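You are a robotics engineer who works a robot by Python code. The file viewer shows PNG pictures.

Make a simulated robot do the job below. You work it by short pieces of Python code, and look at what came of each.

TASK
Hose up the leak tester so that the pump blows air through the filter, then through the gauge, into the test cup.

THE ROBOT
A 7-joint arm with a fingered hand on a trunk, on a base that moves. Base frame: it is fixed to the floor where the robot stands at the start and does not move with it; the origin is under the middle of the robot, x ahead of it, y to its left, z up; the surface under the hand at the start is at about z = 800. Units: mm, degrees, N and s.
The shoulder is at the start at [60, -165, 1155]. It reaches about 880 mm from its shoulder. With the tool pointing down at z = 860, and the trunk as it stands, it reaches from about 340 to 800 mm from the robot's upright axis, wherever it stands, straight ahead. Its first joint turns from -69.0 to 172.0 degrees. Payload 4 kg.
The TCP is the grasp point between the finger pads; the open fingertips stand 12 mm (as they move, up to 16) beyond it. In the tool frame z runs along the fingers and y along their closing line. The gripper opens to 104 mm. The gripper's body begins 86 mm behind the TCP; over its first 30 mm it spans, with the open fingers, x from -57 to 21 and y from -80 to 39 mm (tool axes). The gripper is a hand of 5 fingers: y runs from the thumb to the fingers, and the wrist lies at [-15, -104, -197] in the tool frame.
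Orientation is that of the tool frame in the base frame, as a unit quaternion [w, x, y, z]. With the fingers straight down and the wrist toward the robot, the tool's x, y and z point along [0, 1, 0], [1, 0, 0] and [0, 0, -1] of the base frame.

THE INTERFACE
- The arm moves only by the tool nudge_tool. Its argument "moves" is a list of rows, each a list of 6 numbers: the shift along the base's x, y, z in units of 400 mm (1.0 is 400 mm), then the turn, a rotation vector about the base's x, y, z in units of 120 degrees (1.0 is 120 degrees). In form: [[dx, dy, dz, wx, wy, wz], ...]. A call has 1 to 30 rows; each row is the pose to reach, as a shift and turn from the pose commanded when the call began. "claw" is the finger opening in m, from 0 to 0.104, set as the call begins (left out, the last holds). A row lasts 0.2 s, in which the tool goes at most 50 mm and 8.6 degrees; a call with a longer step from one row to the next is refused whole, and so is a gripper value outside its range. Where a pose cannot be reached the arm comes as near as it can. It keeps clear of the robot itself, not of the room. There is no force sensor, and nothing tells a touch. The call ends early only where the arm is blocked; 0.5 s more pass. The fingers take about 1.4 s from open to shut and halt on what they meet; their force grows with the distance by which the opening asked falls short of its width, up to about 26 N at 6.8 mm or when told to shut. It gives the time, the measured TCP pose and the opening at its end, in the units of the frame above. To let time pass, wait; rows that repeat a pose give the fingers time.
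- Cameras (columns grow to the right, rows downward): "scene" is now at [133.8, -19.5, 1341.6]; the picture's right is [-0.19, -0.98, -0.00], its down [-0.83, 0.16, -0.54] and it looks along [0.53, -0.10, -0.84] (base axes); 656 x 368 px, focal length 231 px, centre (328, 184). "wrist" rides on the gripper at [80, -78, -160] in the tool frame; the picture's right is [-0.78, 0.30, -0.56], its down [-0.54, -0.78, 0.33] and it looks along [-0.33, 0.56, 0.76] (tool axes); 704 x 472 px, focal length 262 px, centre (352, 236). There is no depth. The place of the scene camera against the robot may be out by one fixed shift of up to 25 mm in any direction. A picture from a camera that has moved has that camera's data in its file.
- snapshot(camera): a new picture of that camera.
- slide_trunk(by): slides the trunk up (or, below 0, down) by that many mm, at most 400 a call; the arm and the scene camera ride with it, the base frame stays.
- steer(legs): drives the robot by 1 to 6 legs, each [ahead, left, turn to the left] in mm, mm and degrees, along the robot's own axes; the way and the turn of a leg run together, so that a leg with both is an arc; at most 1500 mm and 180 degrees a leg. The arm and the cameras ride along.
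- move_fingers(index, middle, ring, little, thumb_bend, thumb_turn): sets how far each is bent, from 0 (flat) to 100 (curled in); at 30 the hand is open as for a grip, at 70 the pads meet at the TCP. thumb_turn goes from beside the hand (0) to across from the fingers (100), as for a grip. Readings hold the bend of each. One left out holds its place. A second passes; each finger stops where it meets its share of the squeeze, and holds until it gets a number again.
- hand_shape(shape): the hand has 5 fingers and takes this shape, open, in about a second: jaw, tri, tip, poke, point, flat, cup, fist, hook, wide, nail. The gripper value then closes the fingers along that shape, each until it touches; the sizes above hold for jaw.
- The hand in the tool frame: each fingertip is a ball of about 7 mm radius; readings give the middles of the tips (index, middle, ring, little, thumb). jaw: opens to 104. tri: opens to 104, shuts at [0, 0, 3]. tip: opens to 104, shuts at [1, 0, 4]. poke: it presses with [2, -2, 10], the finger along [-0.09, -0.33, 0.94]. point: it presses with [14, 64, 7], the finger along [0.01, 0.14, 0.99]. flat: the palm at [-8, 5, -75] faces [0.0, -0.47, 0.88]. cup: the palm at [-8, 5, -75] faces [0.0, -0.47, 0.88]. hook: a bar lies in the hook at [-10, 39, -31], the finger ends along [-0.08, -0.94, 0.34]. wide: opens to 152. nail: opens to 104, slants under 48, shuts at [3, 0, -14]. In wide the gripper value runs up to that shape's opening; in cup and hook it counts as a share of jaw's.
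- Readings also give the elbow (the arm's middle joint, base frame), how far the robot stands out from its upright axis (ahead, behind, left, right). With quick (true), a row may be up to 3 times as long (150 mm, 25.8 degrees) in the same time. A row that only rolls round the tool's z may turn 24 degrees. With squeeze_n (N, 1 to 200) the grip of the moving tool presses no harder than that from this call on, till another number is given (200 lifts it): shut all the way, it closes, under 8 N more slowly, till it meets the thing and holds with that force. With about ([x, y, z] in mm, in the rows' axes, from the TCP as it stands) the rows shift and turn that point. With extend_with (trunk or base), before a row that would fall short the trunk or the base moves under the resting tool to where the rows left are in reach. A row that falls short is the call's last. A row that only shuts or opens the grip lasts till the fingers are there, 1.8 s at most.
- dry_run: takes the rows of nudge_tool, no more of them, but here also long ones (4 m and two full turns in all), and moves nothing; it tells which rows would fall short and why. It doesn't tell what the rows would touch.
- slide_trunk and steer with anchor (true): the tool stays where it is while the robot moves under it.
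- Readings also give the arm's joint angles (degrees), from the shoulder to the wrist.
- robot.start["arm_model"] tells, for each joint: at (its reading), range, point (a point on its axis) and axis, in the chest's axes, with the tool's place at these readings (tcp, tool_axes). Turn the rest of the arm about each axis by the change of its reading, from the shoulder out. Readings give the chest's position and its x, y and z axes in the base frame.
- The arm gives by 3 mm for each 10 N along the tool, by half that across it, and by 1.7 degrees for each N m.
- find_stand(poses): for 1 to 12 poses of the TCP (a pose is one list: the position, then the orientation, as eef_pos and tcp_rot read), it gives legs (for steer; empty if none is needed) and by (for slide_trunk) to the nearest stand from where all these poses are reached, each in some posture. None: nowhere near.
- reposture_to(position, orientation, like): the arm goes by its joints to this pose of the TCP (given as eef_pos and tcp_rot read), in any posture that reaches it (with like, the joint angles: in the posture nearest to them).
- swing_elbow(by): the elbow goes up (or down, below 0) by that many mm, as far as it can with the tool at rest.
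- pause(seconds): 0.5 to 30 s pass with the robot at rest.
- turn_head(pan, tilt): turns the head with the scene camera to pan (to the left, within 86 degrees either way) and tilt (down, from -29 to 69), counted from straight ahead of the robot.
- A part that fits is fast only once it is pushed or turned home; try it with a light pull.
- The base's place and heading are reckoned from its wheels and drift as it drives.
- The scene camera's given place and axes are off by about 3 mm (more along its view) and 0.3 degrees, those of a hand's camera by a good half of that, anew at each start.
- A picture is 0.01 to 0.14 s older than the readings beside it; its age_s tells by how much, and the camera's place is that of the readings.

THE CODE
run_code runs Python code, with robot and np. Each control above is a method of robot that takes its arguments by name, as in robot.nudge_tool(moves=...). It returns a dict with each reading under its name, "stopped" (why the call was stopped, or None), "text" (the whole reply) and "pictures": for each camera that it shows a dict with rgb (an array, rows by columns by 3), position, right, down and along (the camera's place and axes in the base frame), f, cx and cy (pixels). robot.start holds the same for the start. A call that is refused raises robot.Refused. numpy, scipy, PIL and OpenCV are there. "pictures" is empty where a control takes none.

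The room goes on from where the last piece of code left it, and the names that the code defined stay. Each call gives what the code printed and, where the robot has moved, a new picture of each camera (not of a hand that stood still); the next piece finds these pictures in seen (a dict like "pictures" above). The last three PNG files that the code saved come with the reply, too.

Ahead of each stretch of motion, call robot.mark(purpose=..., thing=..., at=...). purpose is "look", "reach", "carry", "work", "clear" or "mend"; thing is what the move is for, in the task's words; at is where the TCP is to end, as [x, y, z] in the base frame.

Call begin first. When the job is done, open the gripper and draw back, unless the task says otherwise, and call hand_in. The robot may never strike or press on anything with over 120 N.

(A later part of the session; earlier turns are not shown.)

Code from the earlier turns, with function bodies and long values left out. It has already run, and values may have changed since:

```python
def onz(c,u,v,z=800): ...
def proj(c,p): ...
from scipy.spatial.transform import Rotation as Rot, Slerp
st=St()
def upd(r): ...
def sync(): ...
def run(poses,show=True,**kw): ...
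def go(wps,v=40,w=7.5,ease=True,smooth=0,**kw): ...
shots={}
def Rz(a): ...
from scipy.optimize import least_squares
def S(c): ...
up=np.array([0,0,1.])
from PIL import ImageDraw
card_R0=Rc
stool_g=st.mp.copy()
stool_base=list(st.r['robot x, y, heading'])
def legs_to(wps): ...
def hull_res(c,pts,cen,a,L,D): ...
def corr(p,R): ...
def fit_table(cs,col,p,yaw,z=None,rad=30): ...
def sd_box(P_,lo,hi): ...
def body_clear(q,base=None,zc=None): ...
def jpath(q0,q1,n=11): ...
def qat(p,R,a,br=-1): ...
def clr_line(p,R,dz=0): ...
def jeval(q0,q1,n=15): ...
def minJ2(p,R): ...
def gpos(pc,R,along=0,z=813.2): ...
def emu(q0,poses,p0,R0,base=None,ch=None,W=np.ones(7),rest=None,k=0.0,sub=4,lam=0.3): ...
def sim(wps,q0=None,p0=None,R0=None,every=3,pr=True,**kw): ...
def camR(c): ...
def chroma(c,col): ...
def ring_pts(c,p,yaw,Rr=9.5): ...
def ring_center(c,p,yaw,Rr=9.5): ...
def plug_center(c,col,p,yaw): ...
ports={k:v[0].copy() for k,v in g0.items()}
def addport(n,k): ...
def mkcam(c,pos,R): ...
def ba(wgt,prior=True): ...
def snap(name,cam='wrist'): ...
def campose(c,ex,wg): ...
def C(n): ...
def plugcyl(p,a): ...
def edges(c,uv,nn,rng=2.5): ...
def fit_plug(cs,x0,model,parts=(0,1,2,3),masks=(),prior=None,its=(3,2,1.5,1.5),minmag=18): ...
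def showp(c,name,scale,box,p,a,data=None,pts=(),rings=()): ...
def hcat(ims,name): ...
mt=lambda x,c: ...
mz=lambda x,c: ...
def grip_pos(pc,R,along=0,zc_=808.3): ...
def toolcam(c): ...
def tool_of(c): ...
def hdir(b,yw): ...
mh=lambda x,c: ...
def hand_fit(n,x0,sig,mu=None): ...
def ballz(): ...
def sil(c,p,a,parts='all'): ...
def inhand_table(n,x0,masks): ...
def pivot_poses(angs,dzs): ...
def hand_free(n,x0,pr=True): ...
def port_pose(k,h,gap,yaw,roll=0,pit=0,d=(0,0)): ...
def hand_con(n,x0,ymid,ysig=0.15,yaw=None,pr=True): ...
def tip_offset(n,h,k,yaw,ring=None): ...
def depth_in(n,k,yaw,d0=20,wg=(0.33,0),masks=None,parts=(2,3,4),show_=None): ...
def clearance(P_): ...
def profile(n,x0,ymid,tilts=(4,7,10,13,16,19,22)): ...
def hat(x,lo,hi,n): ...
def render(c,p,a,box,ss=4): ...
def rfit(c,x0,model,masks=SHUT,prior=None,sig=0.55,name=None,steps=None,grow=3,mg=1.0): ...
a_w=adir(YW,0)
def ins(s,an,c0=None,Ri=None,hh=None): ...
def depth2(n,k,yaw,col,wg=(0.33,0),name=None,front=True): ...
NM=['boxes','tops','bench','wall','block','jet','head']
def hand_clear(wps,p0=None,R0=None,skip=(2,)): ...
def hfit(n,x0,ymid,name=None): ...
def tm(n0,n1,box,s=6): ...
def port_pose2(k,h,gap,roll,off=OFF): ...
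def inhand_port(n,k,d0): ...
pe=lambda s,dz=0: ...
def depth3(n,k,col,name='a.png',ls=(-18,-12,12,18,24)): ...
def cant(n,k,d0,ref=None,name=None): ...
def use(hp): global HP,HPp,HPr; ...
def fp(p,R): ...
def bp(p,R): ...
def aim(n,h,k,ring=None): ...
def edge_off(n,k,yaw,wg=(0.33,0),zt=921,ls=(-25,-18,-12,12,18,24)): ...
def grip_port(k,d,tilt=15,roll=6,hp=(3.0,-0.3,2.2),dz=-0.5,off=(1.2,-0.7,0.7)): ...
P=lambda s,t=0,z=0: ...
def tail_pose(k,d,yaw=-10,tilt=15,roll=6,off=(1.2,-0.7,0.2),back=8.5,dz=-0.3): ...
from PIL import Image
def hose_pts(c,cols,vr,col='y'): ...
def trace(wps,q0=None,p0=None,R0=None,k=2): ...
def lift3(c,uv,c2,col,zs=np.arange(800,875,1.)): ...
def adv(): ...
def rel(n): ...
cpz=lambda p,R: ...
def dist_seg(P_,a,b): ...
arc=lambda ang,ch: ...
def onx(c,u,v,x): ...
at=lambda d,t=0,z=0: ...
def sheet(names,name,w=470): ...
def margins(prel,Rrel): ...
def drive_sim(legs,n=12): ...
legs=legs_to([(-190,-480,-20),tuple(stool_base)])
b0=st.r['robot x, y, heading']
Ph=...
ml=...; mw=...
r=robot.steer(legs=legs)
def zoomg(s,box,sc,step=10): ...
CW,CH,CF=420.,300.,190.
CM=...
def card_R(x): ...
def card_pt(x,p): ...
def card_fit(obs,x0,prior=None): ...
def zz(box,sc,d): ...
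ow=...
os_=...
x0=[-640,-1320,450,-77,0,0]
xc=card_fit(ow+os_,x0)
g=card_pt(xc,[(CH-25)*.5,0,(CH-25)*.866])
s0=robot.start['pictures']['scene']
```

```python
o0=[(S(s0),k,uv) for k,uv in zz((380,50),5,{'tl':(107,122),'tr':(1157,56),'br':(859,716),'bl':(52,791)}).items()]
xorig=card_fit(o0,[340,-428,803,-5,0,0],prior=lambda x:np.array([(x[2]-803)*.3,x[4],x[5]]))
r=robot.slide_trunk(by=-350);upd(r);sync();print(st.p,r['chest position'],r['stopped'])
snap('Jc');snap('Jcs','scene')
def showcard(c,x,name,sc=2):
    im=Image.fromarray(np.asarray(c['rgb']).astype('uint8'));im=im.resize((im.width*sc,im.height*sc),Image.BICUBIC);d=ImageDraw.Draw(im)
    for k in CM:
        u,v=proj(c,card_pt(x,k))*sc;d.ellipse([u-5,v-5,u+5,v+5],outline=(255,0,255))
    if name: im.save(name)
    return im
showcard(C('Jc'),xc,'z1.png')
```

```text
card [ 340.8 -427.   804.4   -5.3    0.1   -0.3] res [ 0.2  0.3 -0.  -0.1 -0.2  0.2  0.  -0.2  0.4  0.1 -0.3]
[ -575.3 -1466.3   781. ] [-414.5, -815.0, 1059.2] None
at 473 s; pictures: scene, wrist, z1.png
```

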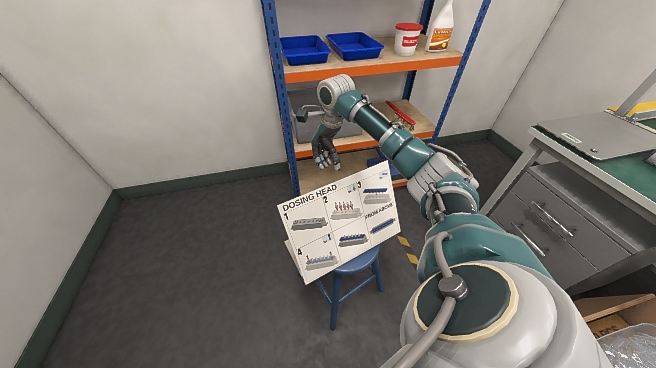

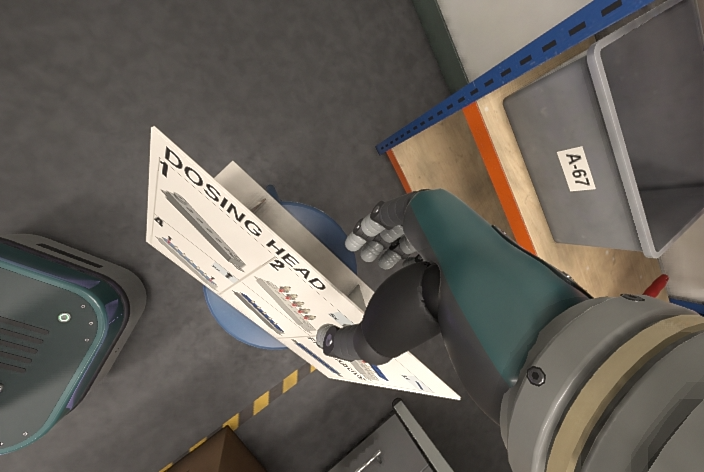

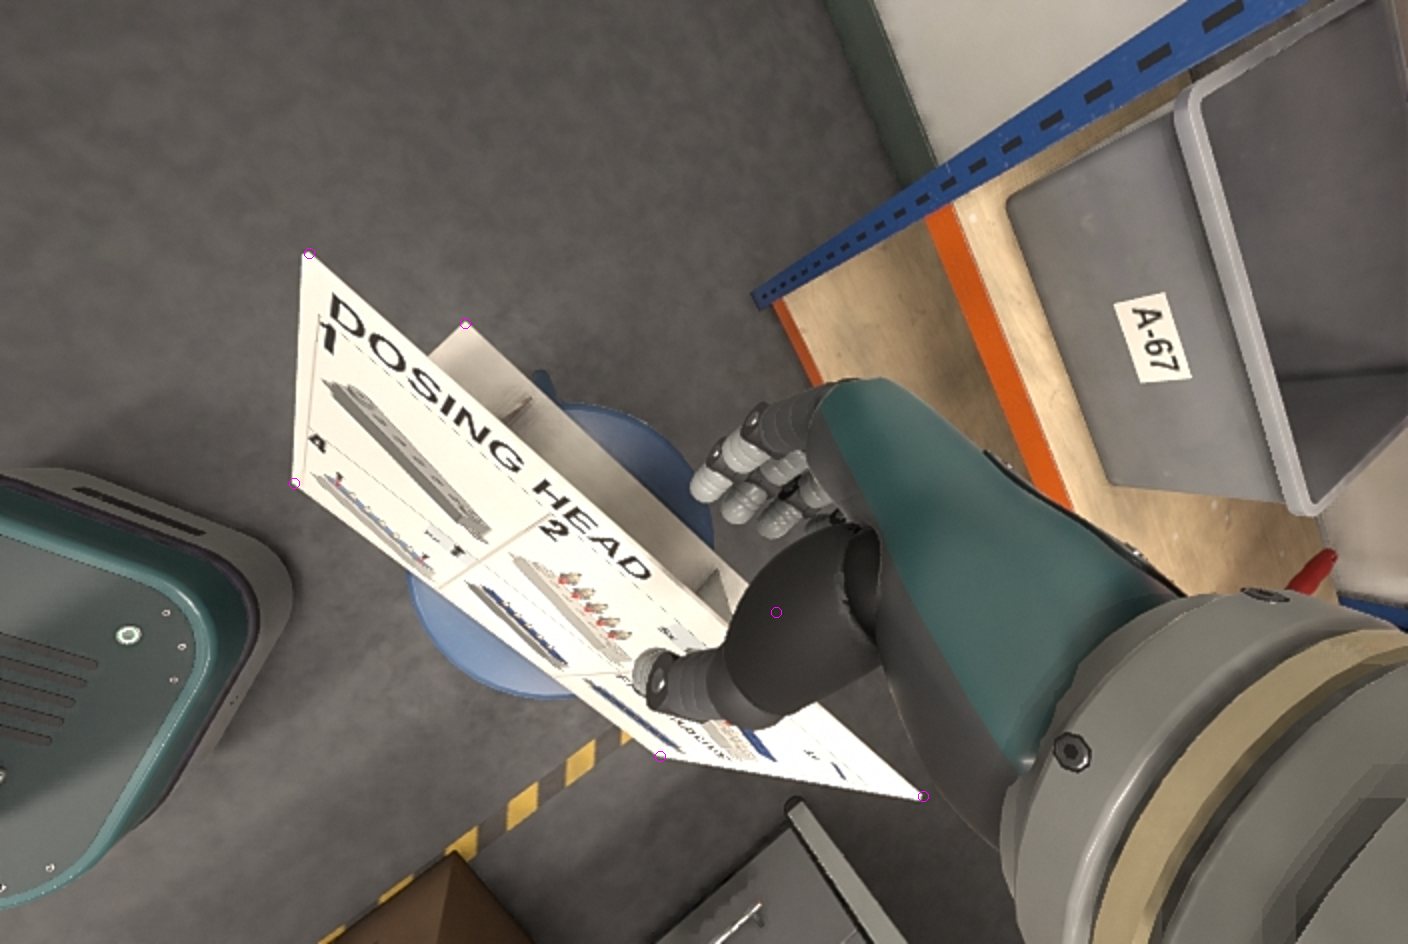

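```python
ow2=[(C('Jc'),k,np.array(uv)/2) for k,uv in {'tl':(303.5,251.5),'bl':(293,482),'br':(656,756),'tr':(922,799),'fl':(466,321)}.items()]
xc=card_fit(ow2+ow,xc,prior=lambda x:np.array([x[4],x[5]]))
Rk=card_R(xc);nk=Rk.apply([1,0,0]);lk=Rk.apply([0,1,0]);upk=Rk.apply([.5,0,.866]);bk=Rk.apply([.866,0,-.5])
g=card_pt(xc,[(CH-25)*.5,0,(CH-25)*.866])+bk*1.5+lk*2
Rg=Rz(xc[3]+5.2+4)*card_R0;print(g,stool_g,np.round(Rg.as_matrix(),2))
w=[(g+upk*52,Rg),(g,Rg)]
sim(w)
robot.mark(purpose='reach',thing='DOSING HEAD card on the stool',at=list(np.round(g)))
go(w,v=28,smooth=0.8)
snap('Jd');print([np.round([(q-g)@bk,(q-g)@lk,(q-g)@upk],1) for q in st.mp+st.mR.apply(st.r['fingertips'])])
showcard(C('Jd'),xc,'z1.png')
```

```text
card [ -635.6 -1317.    456.3   -77.3    -0.     -0.1] res [ 0.6 -0.1  0.1 -0.4  1.4 -0.2  0.3  0.2 -0.7  0.1 -0.7  0.4 -1.1  0.1 -0.2  0.   0.1 -0.7 -0.9  0.3 -0.8  0.4 -0.  -0.1]
[ -602.49 -1451.73   693.71] [ -613.1 -1453.9   692.6] [[ 0.96  0.25 -0.14]
 [ 0.29 -0.83  0.48]
 [-0.   -0.5  -0.87]]
4 rows; end [ 26  58 -17  75  58 -87   8] min margin 19 joint 6 row 1 arm clear 910 body 909 [13, 2] min|J6| 87 maxJ2 58
t 474.4 pos [ -603.2 -1452.8   691.9] err [-0.71 -1.07 -1.81] rot err [ 0.03 -0.14  0.26] gap 60.4 stopped None q [26.5, 58.0, -17.0, 76.1, 58.1, -87.7, 8.2] elbow [-731.8, -1164.2, 901.9]
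[array([38.1,  7. , -5.9]), array([39.6, -9.8, -5. ]), array([ 41.7, -24.9,  -0.9]), array([ 42.9, -40.5,  12.5]), array([-36.8,  -3.7,  -3.7])]
at 474 s; pictures: scene, wrist, z1.png
```

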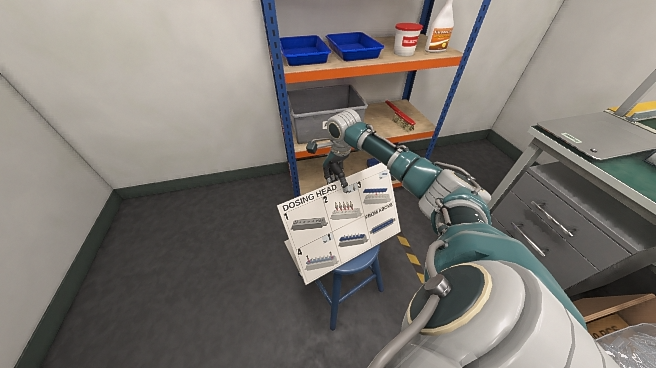

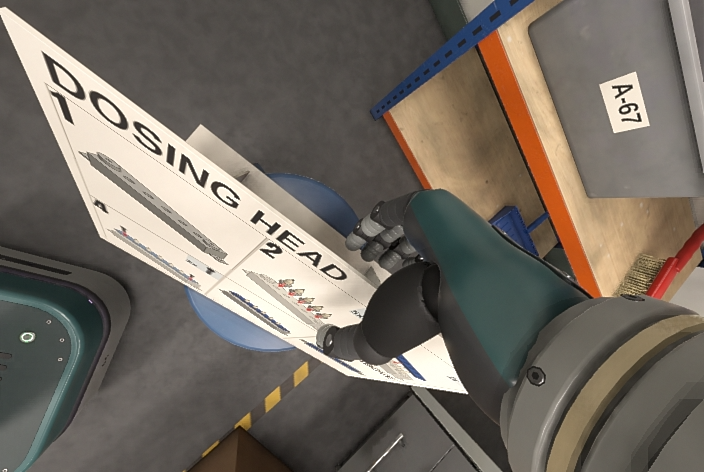

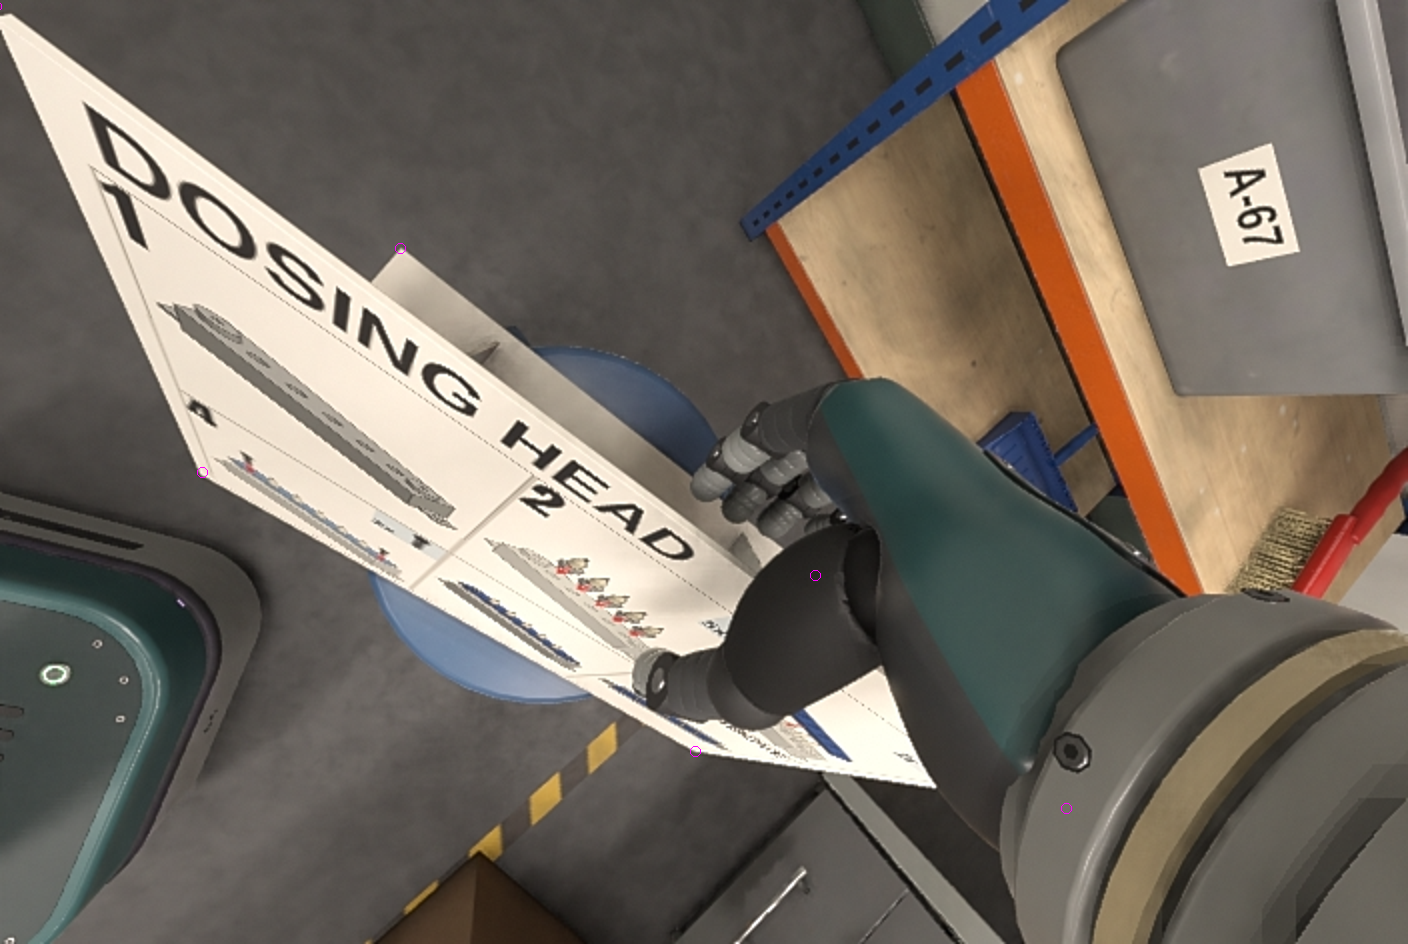

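```python
run([(g,Rg)],claw=0,squeeze_n=200)
print(st.r['fingertips'])
piv=np.array(xc[:3])
def rock(g,R,piv,axis,ang):
    Q=Rot.from_rotvec(axis*np.radians(ang));return piv+Q.apply(g-piv),Q*R
w=[rock(g,Rg,piv,lk,-a) for a in (5,10,15,19)]
w=[(p+up*dz,R) for (p,R),dz in zip(w,(0.5,1,2,3))]
pl,Rl=w[-1]
w+=[(pl+up*25,Rl),(pl+up*60-nk*15,Rl)]
sim(w)
robot.mark(purpose='carry',thing='DOSING HEAD card, back to its place on the bench',at=[452,-438,1045])
go(w,v=20,w=4,smooth=0.6)
snap('Je');snap('Jes','scene');print(st.r['fingertips'])
zoomg(shots['Jes'],(260,100,440,290),5).save('z1.png')
```

```text
t 476.9 pos [ -603.1 -1453.    691.7] err [-0.61 -1.27 -2.01] rot err [ 0.03 -0.14  0.26] gap 0.0 stopped None q [26.5, 58.0, -17.0, 76.0, 58.1, -87.7, 8.2] elbow [-731.8, -1164.2, 901.9]
[[5.8, 2.7, 4.0], [-11.2, 3.9, 3.7], [-27.8, 2.4, 0.9], [-43.2, 3.9, -12.1], [0.2, -10.4, 3.3]]
6 rows; end [-33  65  39 117  62 -79  22] min margin 27 joint 4 row 6 arm clear 920 body 849 [13, 2] min|J6| 68 maxJ2 72
t 479.7 pos [ -626.5 -1355.    788.8] err [-2.07 -0.69 -0.12] rot err [ 0.05 -0.02  0.2 ] gap 0.0 stopped None q [-29.7, 63.1, 38.2, 117.8, 60.9, -81.4, 20.6] elbow [-831.7, -1036.1, 927.8]
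[[6.2, 4.4, 5.3], [-9.2, 2.4, 3.3], [-26.8, 0.5, 0.3], [-43.3, 2.2, -11.8], [1.4, -7.8, 2.9]]
at 480 s; pictures: scene, wrist, z1.png
```

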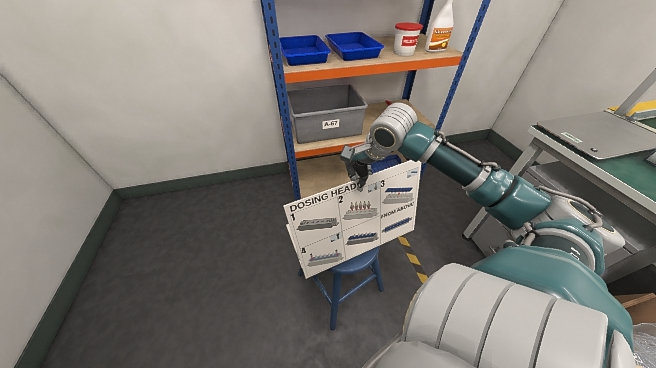

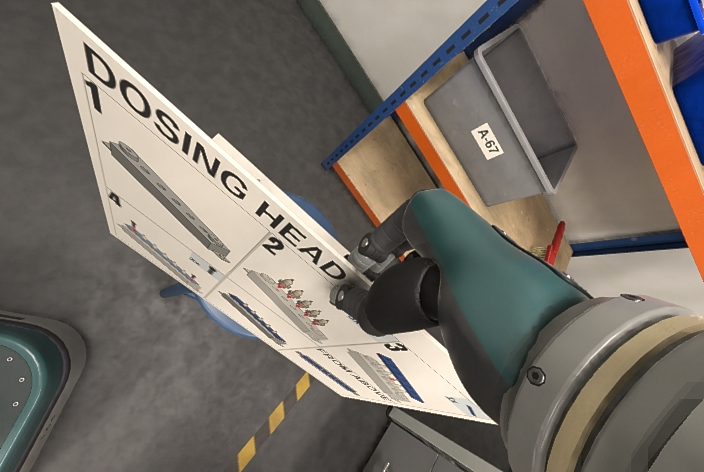

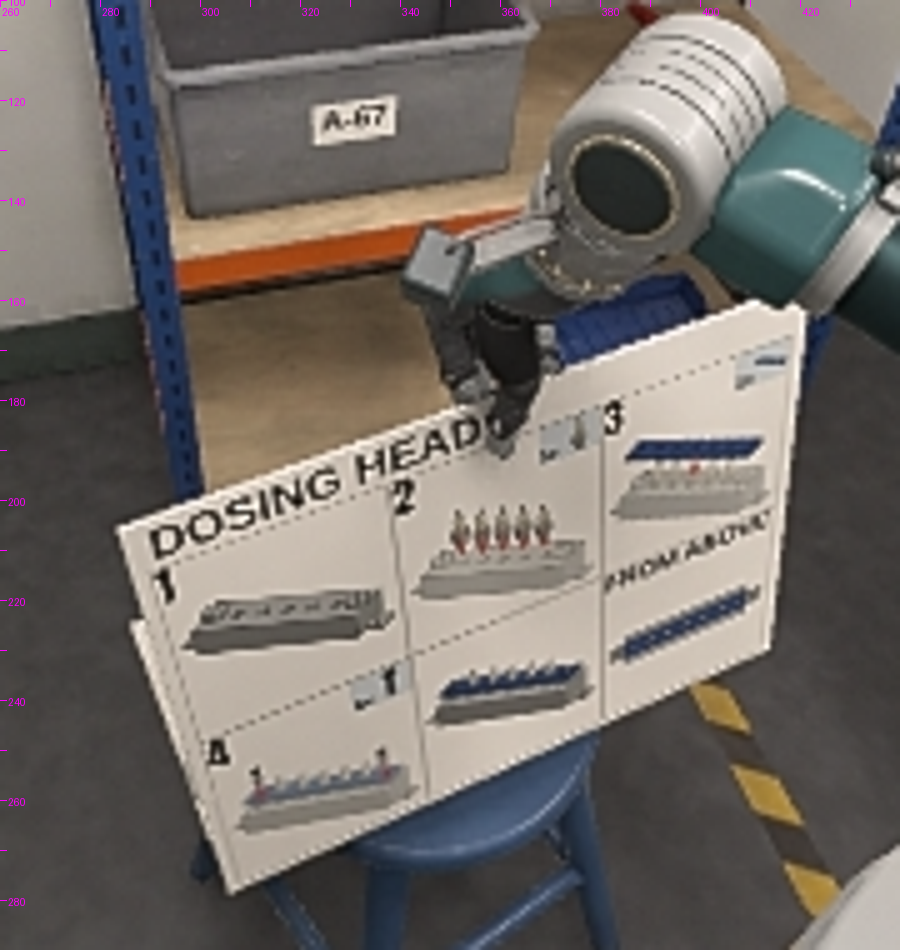

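```python
r=robot.slide_trunk(by=350);upd(r);sync();print(st.p,r['chest position'],r['stopped'],r['trunk travel left (down, up)'])
snap('Jf');snap('Jfs','scene')
zoomg(shots['Jfs'],(270,140,440,290),7).save('z1.png')
Image.fromarray(shots['Jf']['rgb']).resize((1408,944),Image.BICUBIC).save('z2.png')
```

```text
[ -626.2 -1356.   1135.4] [-417.1, -815.4, 1406.4] None [-903.0, 7.0]
at 485 s; pictures: scene, wrist, z1.png, z2.png
```

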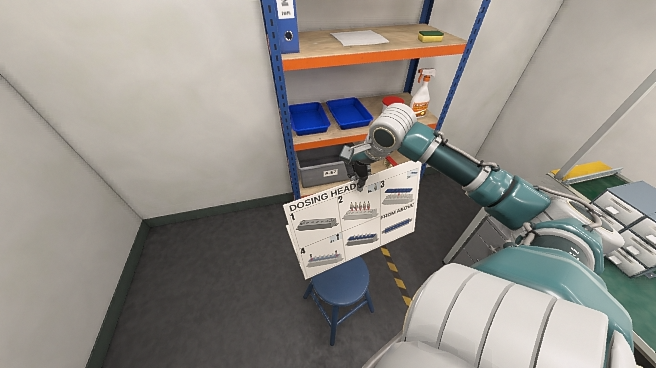

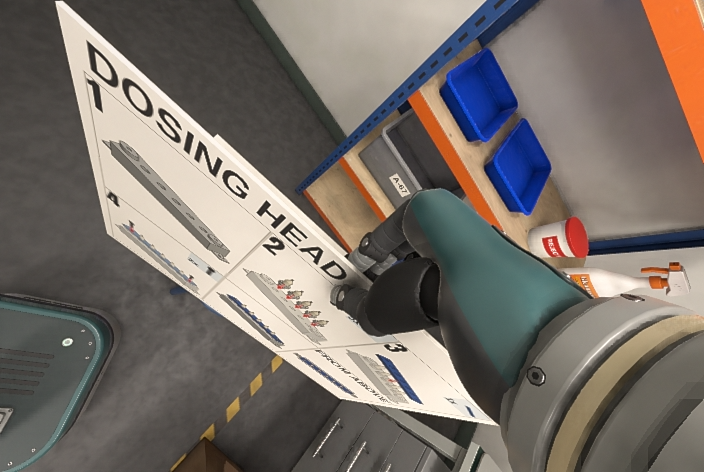

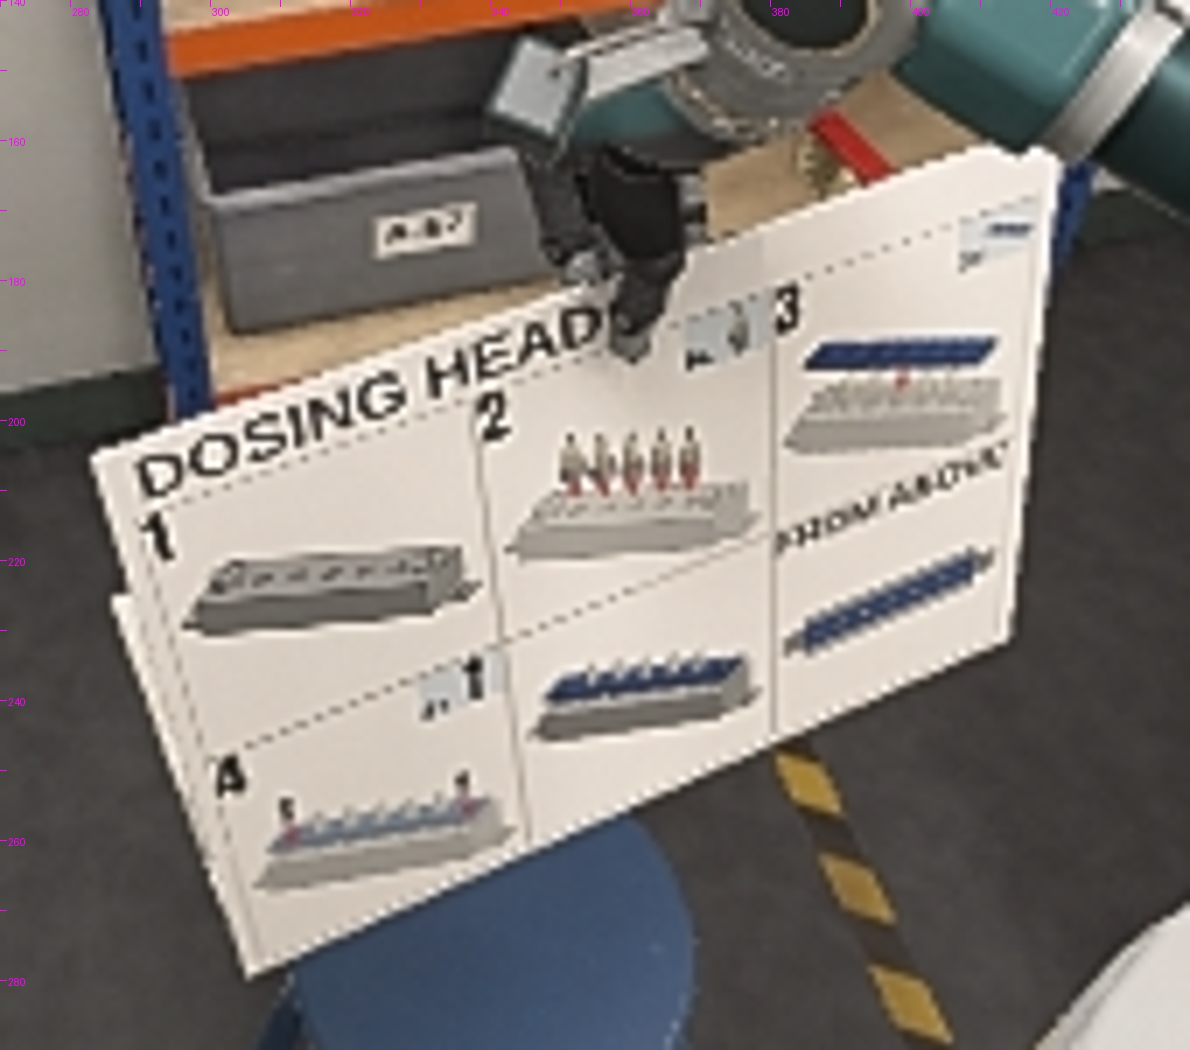

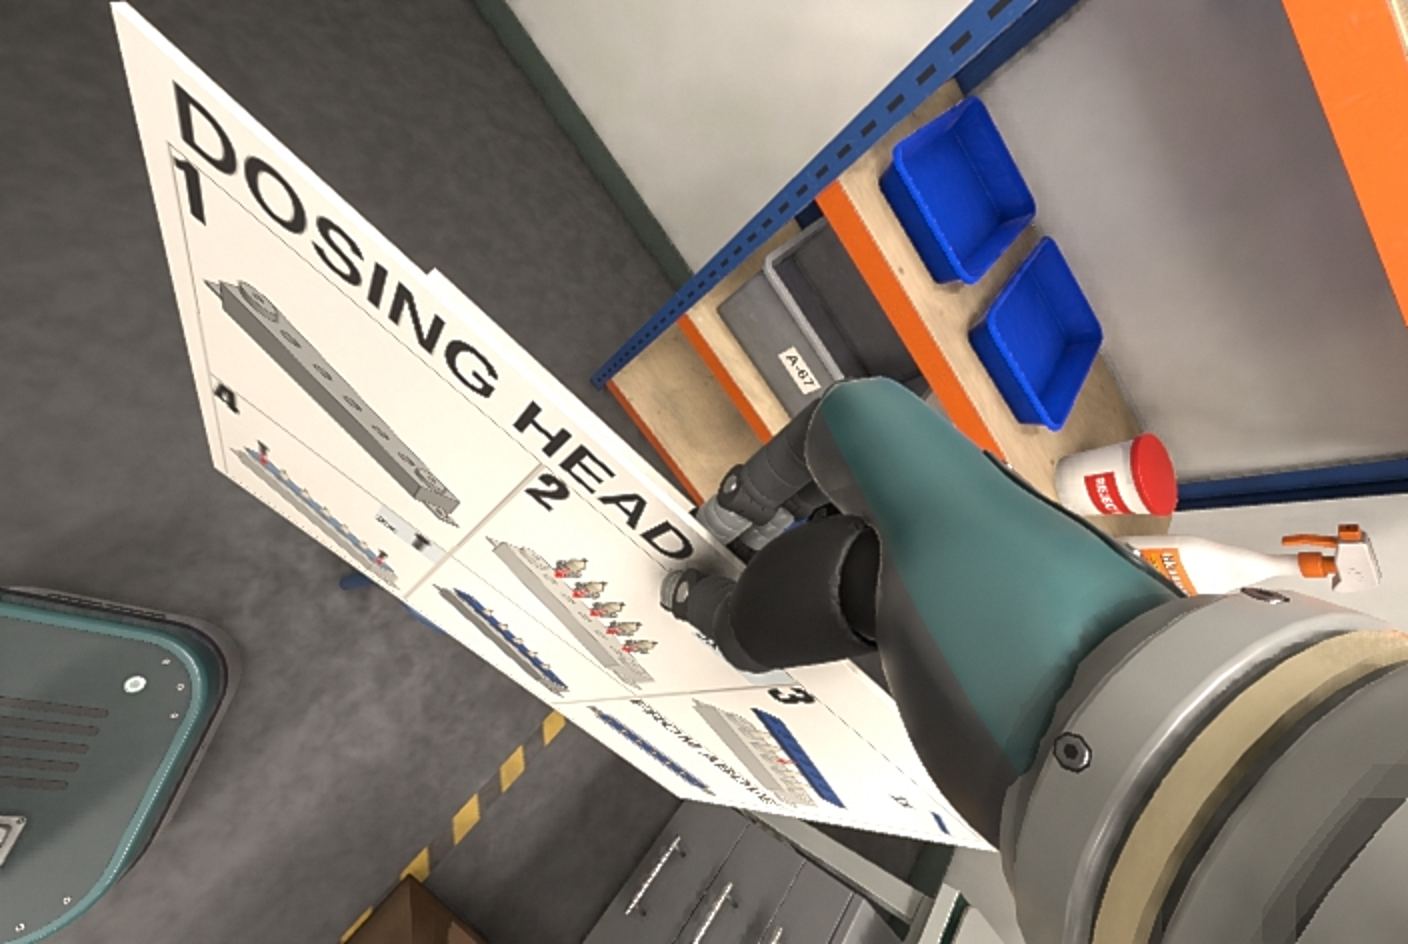

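```python
ow=[(C('Jf'),k,np.array(uv)/2) for k,uv in {'tl':(113,4),'bl':(214,467),'br':(683,799),'fl':(436,268)}.items()]
os_=[(S(shots['Jfs']),k,uv) for k,uv in zz((270,140),7,{'tl':(91,458),'br':(1011,641),'bl':(247,980),'fl':(111,598)}).items()]
x0=np.r_[st.mp+[-12,55,-270],-80,-19,0]
card_fit(ow,x0);card_fit(os_,x0);xh=card_fit(ow+os_,x0)
print('grip in card',card_R(xh).inv().apply(st.mp-xh[:3]))
b0=np.array(st.r['robot x, y, heading']);print('rel yaw',xh[3]-b0[2])
Pc=np.array([card_pt(xh,k) for k in CM]);Pc=np.r_[Pc,[Pc[4]+(Pc[5]-Pc[4])*t for t in np.linspace(0,1,8)],[Pc[0]+(Pc[1]-Pc[0])*t for t in np.linspace(0,1,8)]]
Prel=Rz(-b0[2]).apply(Pc-[b0[0],b0[1],0]);print(np.round(Prel[:6]))
def chk(wps):
    legs=legs_to(wps);m=np.full(7,1e9);ml=1e9;mp=1e9;me=1e9
    for x,y,th in drive_sim(legs,20):
        W=Rz(th).apply(Prel)+[x,y,0];m=np.minimum(m,clearance(W).min(0))
        mp=min(mp,min(dist_seg(W,ports[k],ports[k]-a_w*60).min() for k in ports))
        for L in((196,-750),(298,383)):
            q=np.abs(Rz(-th).apply([L[0]-x,L[1]-y,0])[:2])-240;ml=min(ml,np.linalg.norm(np.maximum(q,0)))
    print(np.round(legs).tolist(),dict(zip(NM,np.round(m))),'plugs',round(mp),'legs',round(ml),'end',np.round(W[:6]).tolist())
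    return legs
yo=xh[3]-b0[2];th=-5.3-yo
grel=Rz(-b0[2]).apply(st.mp-[b0[0],b0[1],0]);print(grel,th)
gt=np.array([300,-425,0]);be=gt-Rz(th).apply(grel*[1,1,0]);print(be)
legs=chk([(-230,-480,-22),(be[0],be[1],th)])
```

```text
card [ -646.  -1288.5   872.8   -82.9   -16.9    -0.7] res [ 0.  -0.1  0.3  0.7 -0.5 -0.1  0.  -0.3]
card [ -644.2 -1283.7   870.2   -82.5   -16.3    -1.8] res [ 0.1  0.   0.1 -0.1 -0.2 -0.2 -0.   0.2]
card [ -644.3 -1288.1   869.5   -82.7   -16.3    -1.8] res [-0.2 -0.1  0.9  0.6 -1.3 -0.1 -1.3  1.2 -0.2 -1.4 -0.4 -0.8 -0.6 -1.6 -0.1 -0.9]
grip in card [141.44   1.89 235.91]
rel yaw -21.029198367469405
[[ 386. -240.  863.]
 [ 232. -631.  876.]
 [ 456. -258. 1154.]
 [ 302. -648. 1167.]
 [ 557. -306.  916.]
 [ 403. -696.  929.]]
[ 377.72 -451.66 1135.4 ] 15.729198367469404
[-186.02  -92.65    0.  ]
[[-89.0, 371.0, 40.0], [23.0, 396.0, 38.0]] {'boxes': np.float64(134.0), 'tops': np.float64(159.0), 'bench': np.float64(62.0), 'wall': np.float64(358.0), 'block': np.float64(118.0), 'jet': np.float64(183.0), 'head': np.float64(282.0)} plugs 101 legs 174 end [[251.0, -219.0, 863.0], [209.0, -637.0, 876.0], [323.0, -217.0, 1154.0], [280.0, -635.0, 1167.0], [433.0, -236.0, 916.0], [390.0, -654.0, 929.0]]
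at 485 s; pictures: none, as the robot has not moved
```

```python
th=17.0;gt=np.array([340,-425,0]);be=gt-Rz(th).apply(grel*[1,1,0]);print(be)
legs=chk([(-230,-470,-22),(be[0],be[1],th)])
r=robot.steer(legs=legs);upd(r);sync();print(r['robot x, y, heading'],r['stopped'],st.p,r['fingertips'])
snap('Jg');snap('Jgs','scene')
zoomg(shots['Jgs'],(190,110,450,330),5).save('z1.png')
Image.fromarray(shots['Jg']['rgb']).resize((1408,944),Image.BICUBIC).save('z2.png')
```

```text
[-153.27 -103.51    0.  ]
[[-96.0, 379.0, 40.0], [62.0, 377.0, 39.0]] {'boxes': np.float64(94.0), 'tops': np.float64(121.0), 'bench': np.float64(62.0), 'wall': np.float64(317.0), 'block': np.float64(94.0), 'jet': np.float64(181.0), 'head': np.float64(273.0)} plugs 80 legs 174 end [[287.0, -220.0, 863.0], [253.0, -639.0, 876.0], [358.0, -217.0, 1154.0], [325.0, -635.0, 1167.0], [468.0, -233.0, 916.0], [435.0, -651.0, 929.0]]
[-156.8, -101.3, 15.9] None [ 333.6 -427.3 1137.1] [[5.7, 3.7, 3.9], [-11.0, 2.3, 4.0], [-26.8, 0.5, 0.3], [-43.3, 2.2, -11.8], [1.2, -8.5, 2.6]]
at 490 s; pictures: scene, wrist, z1.png, z2.png
```

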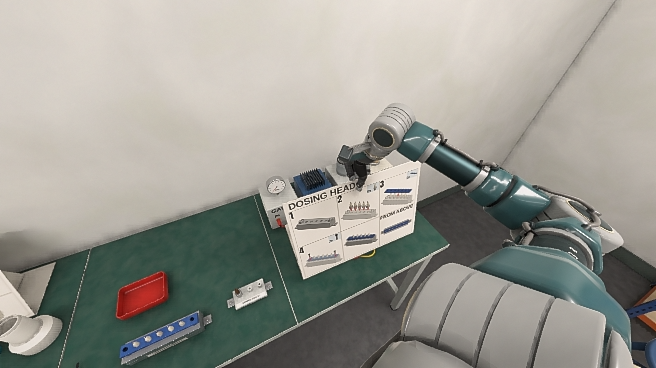

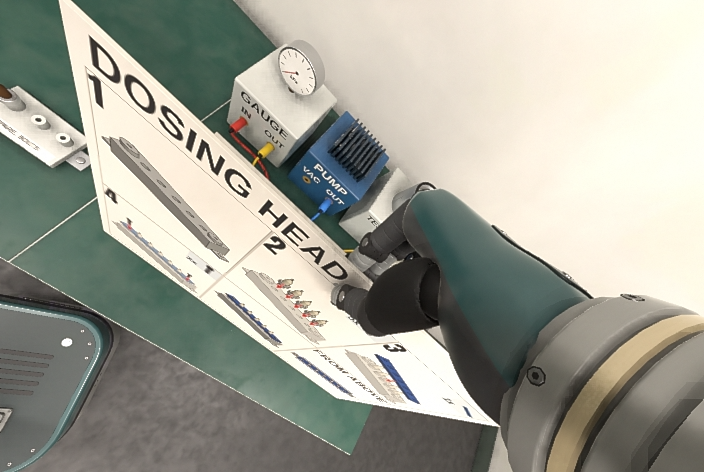

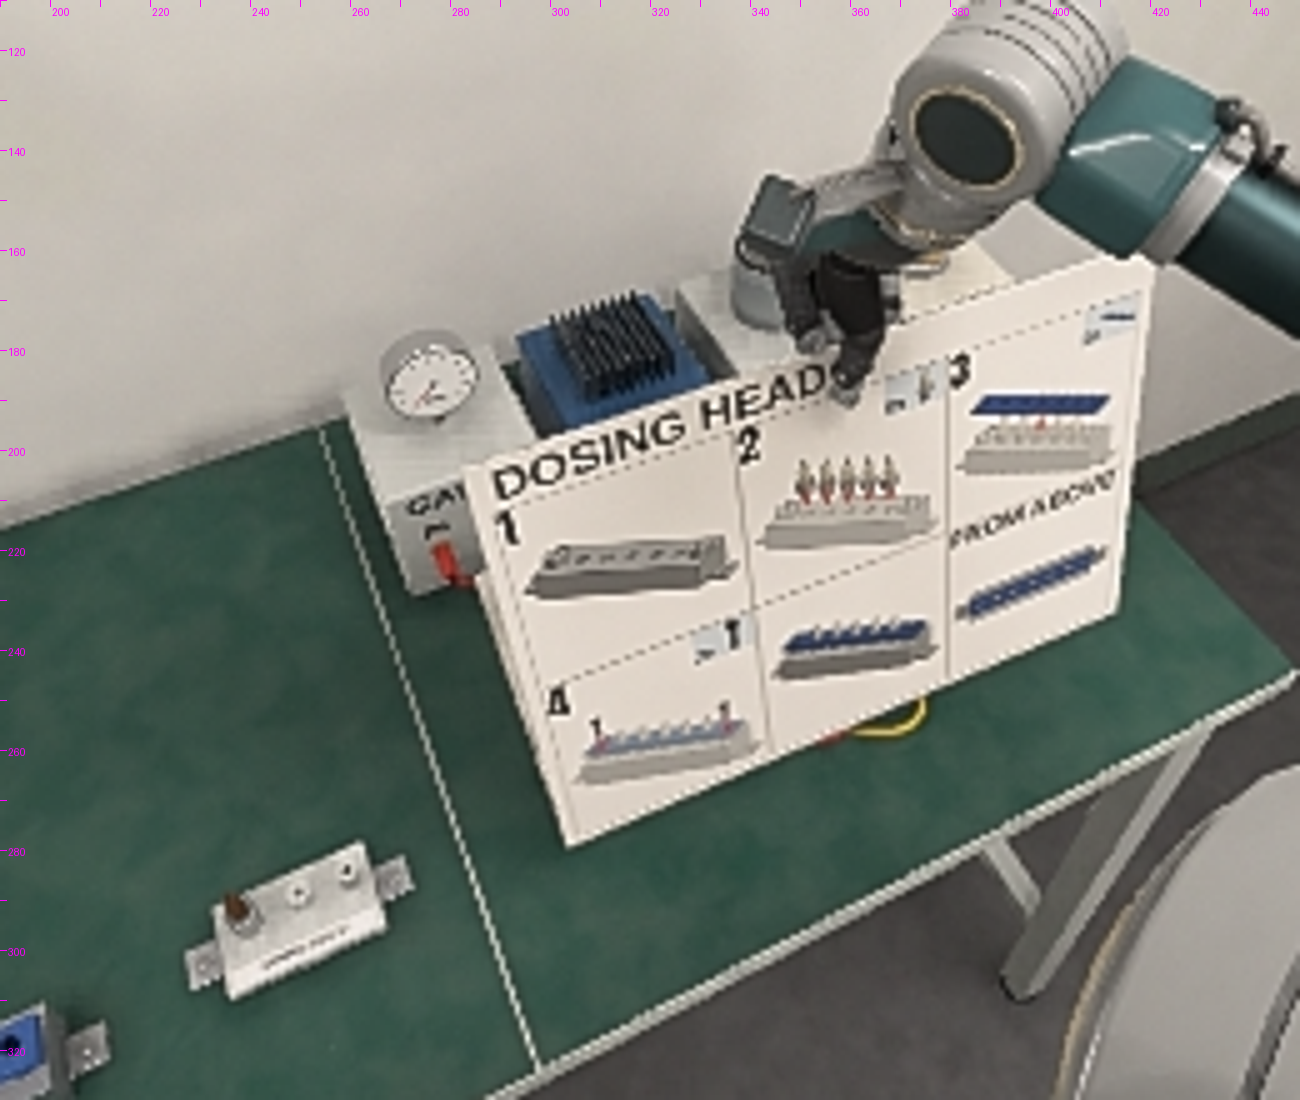

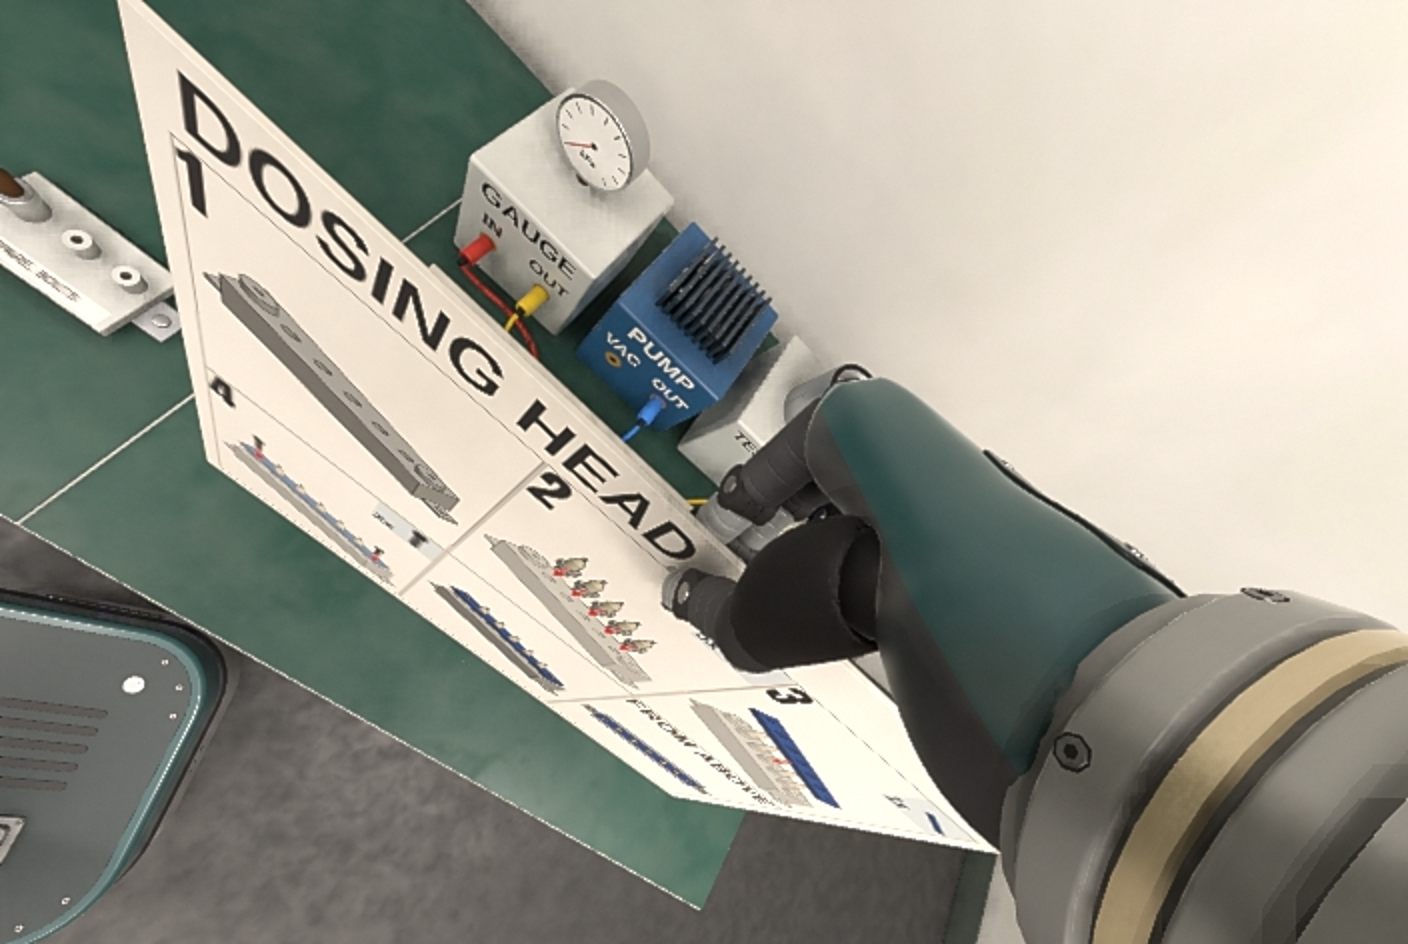

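```python
zoomg(s0,(290,80,450,280),5).save('z1.png')
hcat([zoomg(shots['Jgs'],(220,270,310,335),8),zoomg(shots['Jgs'],(245,185,300,240),8)],'z2.png')
zoomg(shots['S3'],(230,110,540,340),4).save('z3.png')
```

```text
at 490 s; pictures: z1.png, z2.png, z3.png
```

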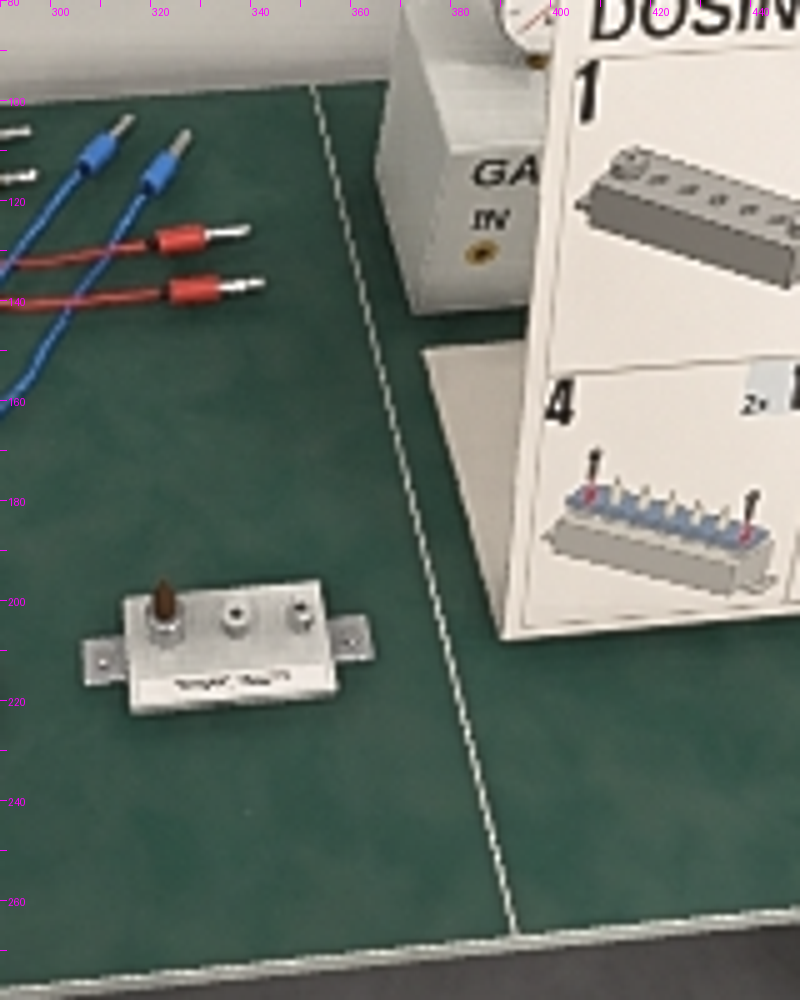

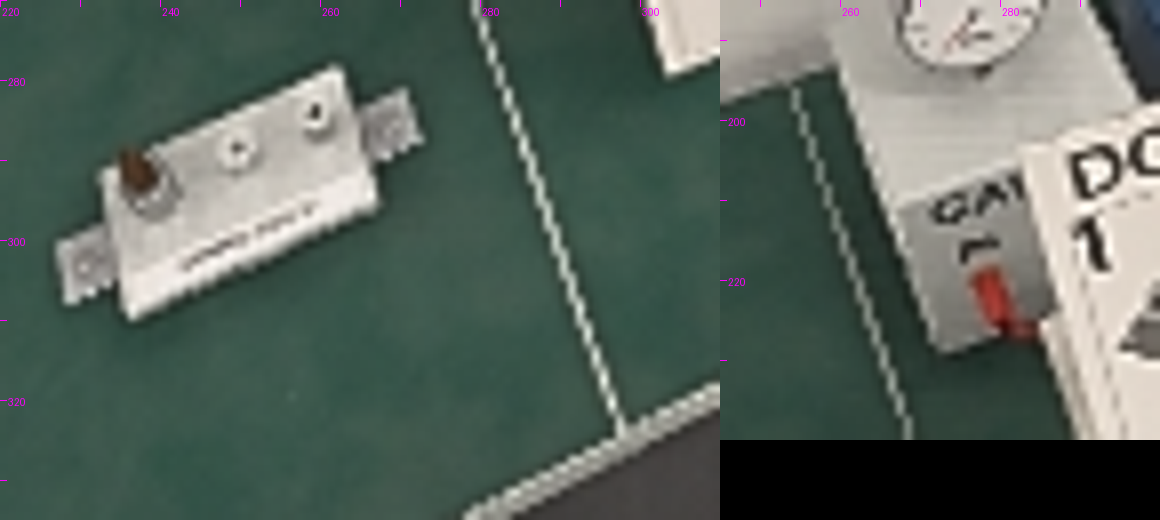

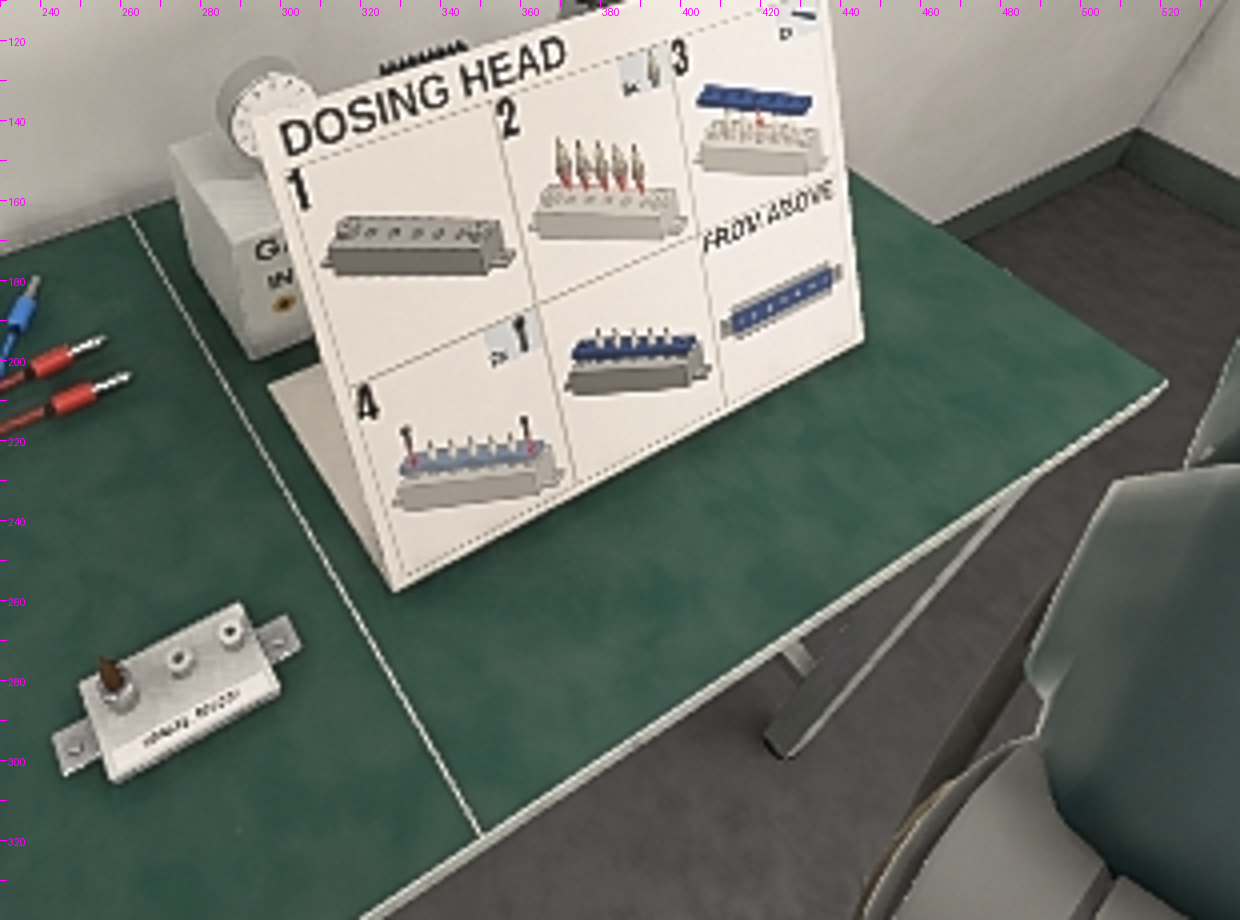

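```python
c3=S(shots['S3']);cg=S(shots['Jgs']);cs0=S(s0)
L3=[(482,834),(131,215),(252,360),(1165,381),(116,782),(280,692)]
L3=np.array([onz(c3,230+u/4,110+v/4,801) for u,v in L3])
Lg=np.array([onz(cg,*uv,801) for uv in [(220+622/8,270+430/8),(245+(793-720)/8,185+88/8),(245+(940-720)/8,185+353/8),(190+1296/5,110+671/5),(220+130/8,270+320/8),(220+379/8,270+208/8)]])
L0=np.array([onz(cs0,290+u/5,80+v/5,801) for u,v in [(515,933),(313,86),(415,315),(132,714),(338,694)]])
print(np.round(np.c_[L3[:,:2],Lg[:,:2],(Lg-L3)[:,:2]],1));print(np.round(L0-L3[[0,1,2,4,5]],1)[:,:2])
f=least_squares(lambda x:((Rz(x[2]).apply(L3-[400,-400,0])+[400+x[0],-400+x[1],0])-Lg)[:,:2].ravel(),[0,0,0]);print(f.x,np.round(f.fun,1))
Tn=lambda p:Rz(f.x[2]).apply(np.array(p)-[400,-400,0])+[400+f.x[0],-400+f.x[1],0]
cb=[onz(c3,230+u/4,110+v/4,802) for u,v in [(395,592),(865,340),(268,386)]];print(np.round(cb,1))
orig_c=Tn((cb[0]+cb[1])/2);orig_yaw=np.degrees(np.arctan2(*(cb[0]-cb[1])[[1,0]]))-90+f.x[2];print('old place now',orig_c,orig_yaw,Tn(xorig[:3]))
# wrist camera check on the plugs
cw=C('Jg')
for k,uv in(('gI',(489,241)),('gO',(542,293)),('pV',(614,359)),('pO',(657,402))):
    print(k,np.round(onz(cw,uv[0]/2,uv[1]/2,849.7)-ports[k],1))
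ow=[(cw,k,np.array(uv)/2) for k,uv in {'bl':(208,460),'br':(674,796),'fl':(434,264)}.items()]
os_=[(cg,k,uv) for k,uv in zz((190,110),5,{'tl':(463,467),'br':(1116,611),'bl':(568,849),'fl':(476,577)}).items()]
card_fit(os_,np.r_[st.mp+[-66,8,-268],-6,-16,-2]);xh=card_fit(ow+os_,np.r_[st.mp+[-66,8,-268],-6,-16,-2])
print('grip in card',card_R(xh).inv().apply(st.mp-xh[:3]))
```

```text
[[ 223.4 -178.8  196.2 -154.   -27.3   24.8]
 [ 792.6 -232.6  766.3 -188.4  -26.3   44.2]
 [ 578.3 -238.4  554.1 -201.3  -24.2   37. ]
 [ 166.8 -789.4  159.9 -767.8   -6.9   21.6]
 [ 355.9  -32.9  324.5   -1.5  -31.5   31.4]
 [ 346.9 -129.4  317.1 -100.   -29.8   29.5]]
[[ 1.7  1.2]
 [ 6.1  2. ]
 [ 0.  -0.3]
 [ 0.6  2. ]
 [ 1.2 -1.4]]
[-19.81  31.13   1.94] [ 0.1  0.2  0.6  0.1 -1.2  0.   0.4  1.9 -0.7 -2.   0.9 -0.3]
[[ 358.9 -218.7  802. ]
 [ 320.8 -640.3  802. ]
 [ 548.  -235.4  802. ]]
old place now [ 321.08 -400.35  802.  ] -3.236300616614736 [ 321.97 -397.83  804.43]
gI [-15.3  31.8  -0.1]
gO [-15.4  30.9  -0.1]
pV [-11.   30.5  -0.6]
pO [-11.4  32.1   0. ]
card [ 261.2 -427.7  869.1   -5.3  -15.5   -0.9] res [ 0.   0.   0.1  0.1  0.1 -0.2 -0.2  0.1]
card [ 263.8 -426.4  869.9   -5.8  -16.5   -0.8] res [ 0.6  0.7 -0.4  0.2 -1.1  0.5 -0.3 -0.3 -0.4  0.  -0.8 -1.4 -0.7 -1.3]
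grip in card [142.43   2.66 236.58]
at 490 s; pictures: none, as the robot has not moved
```

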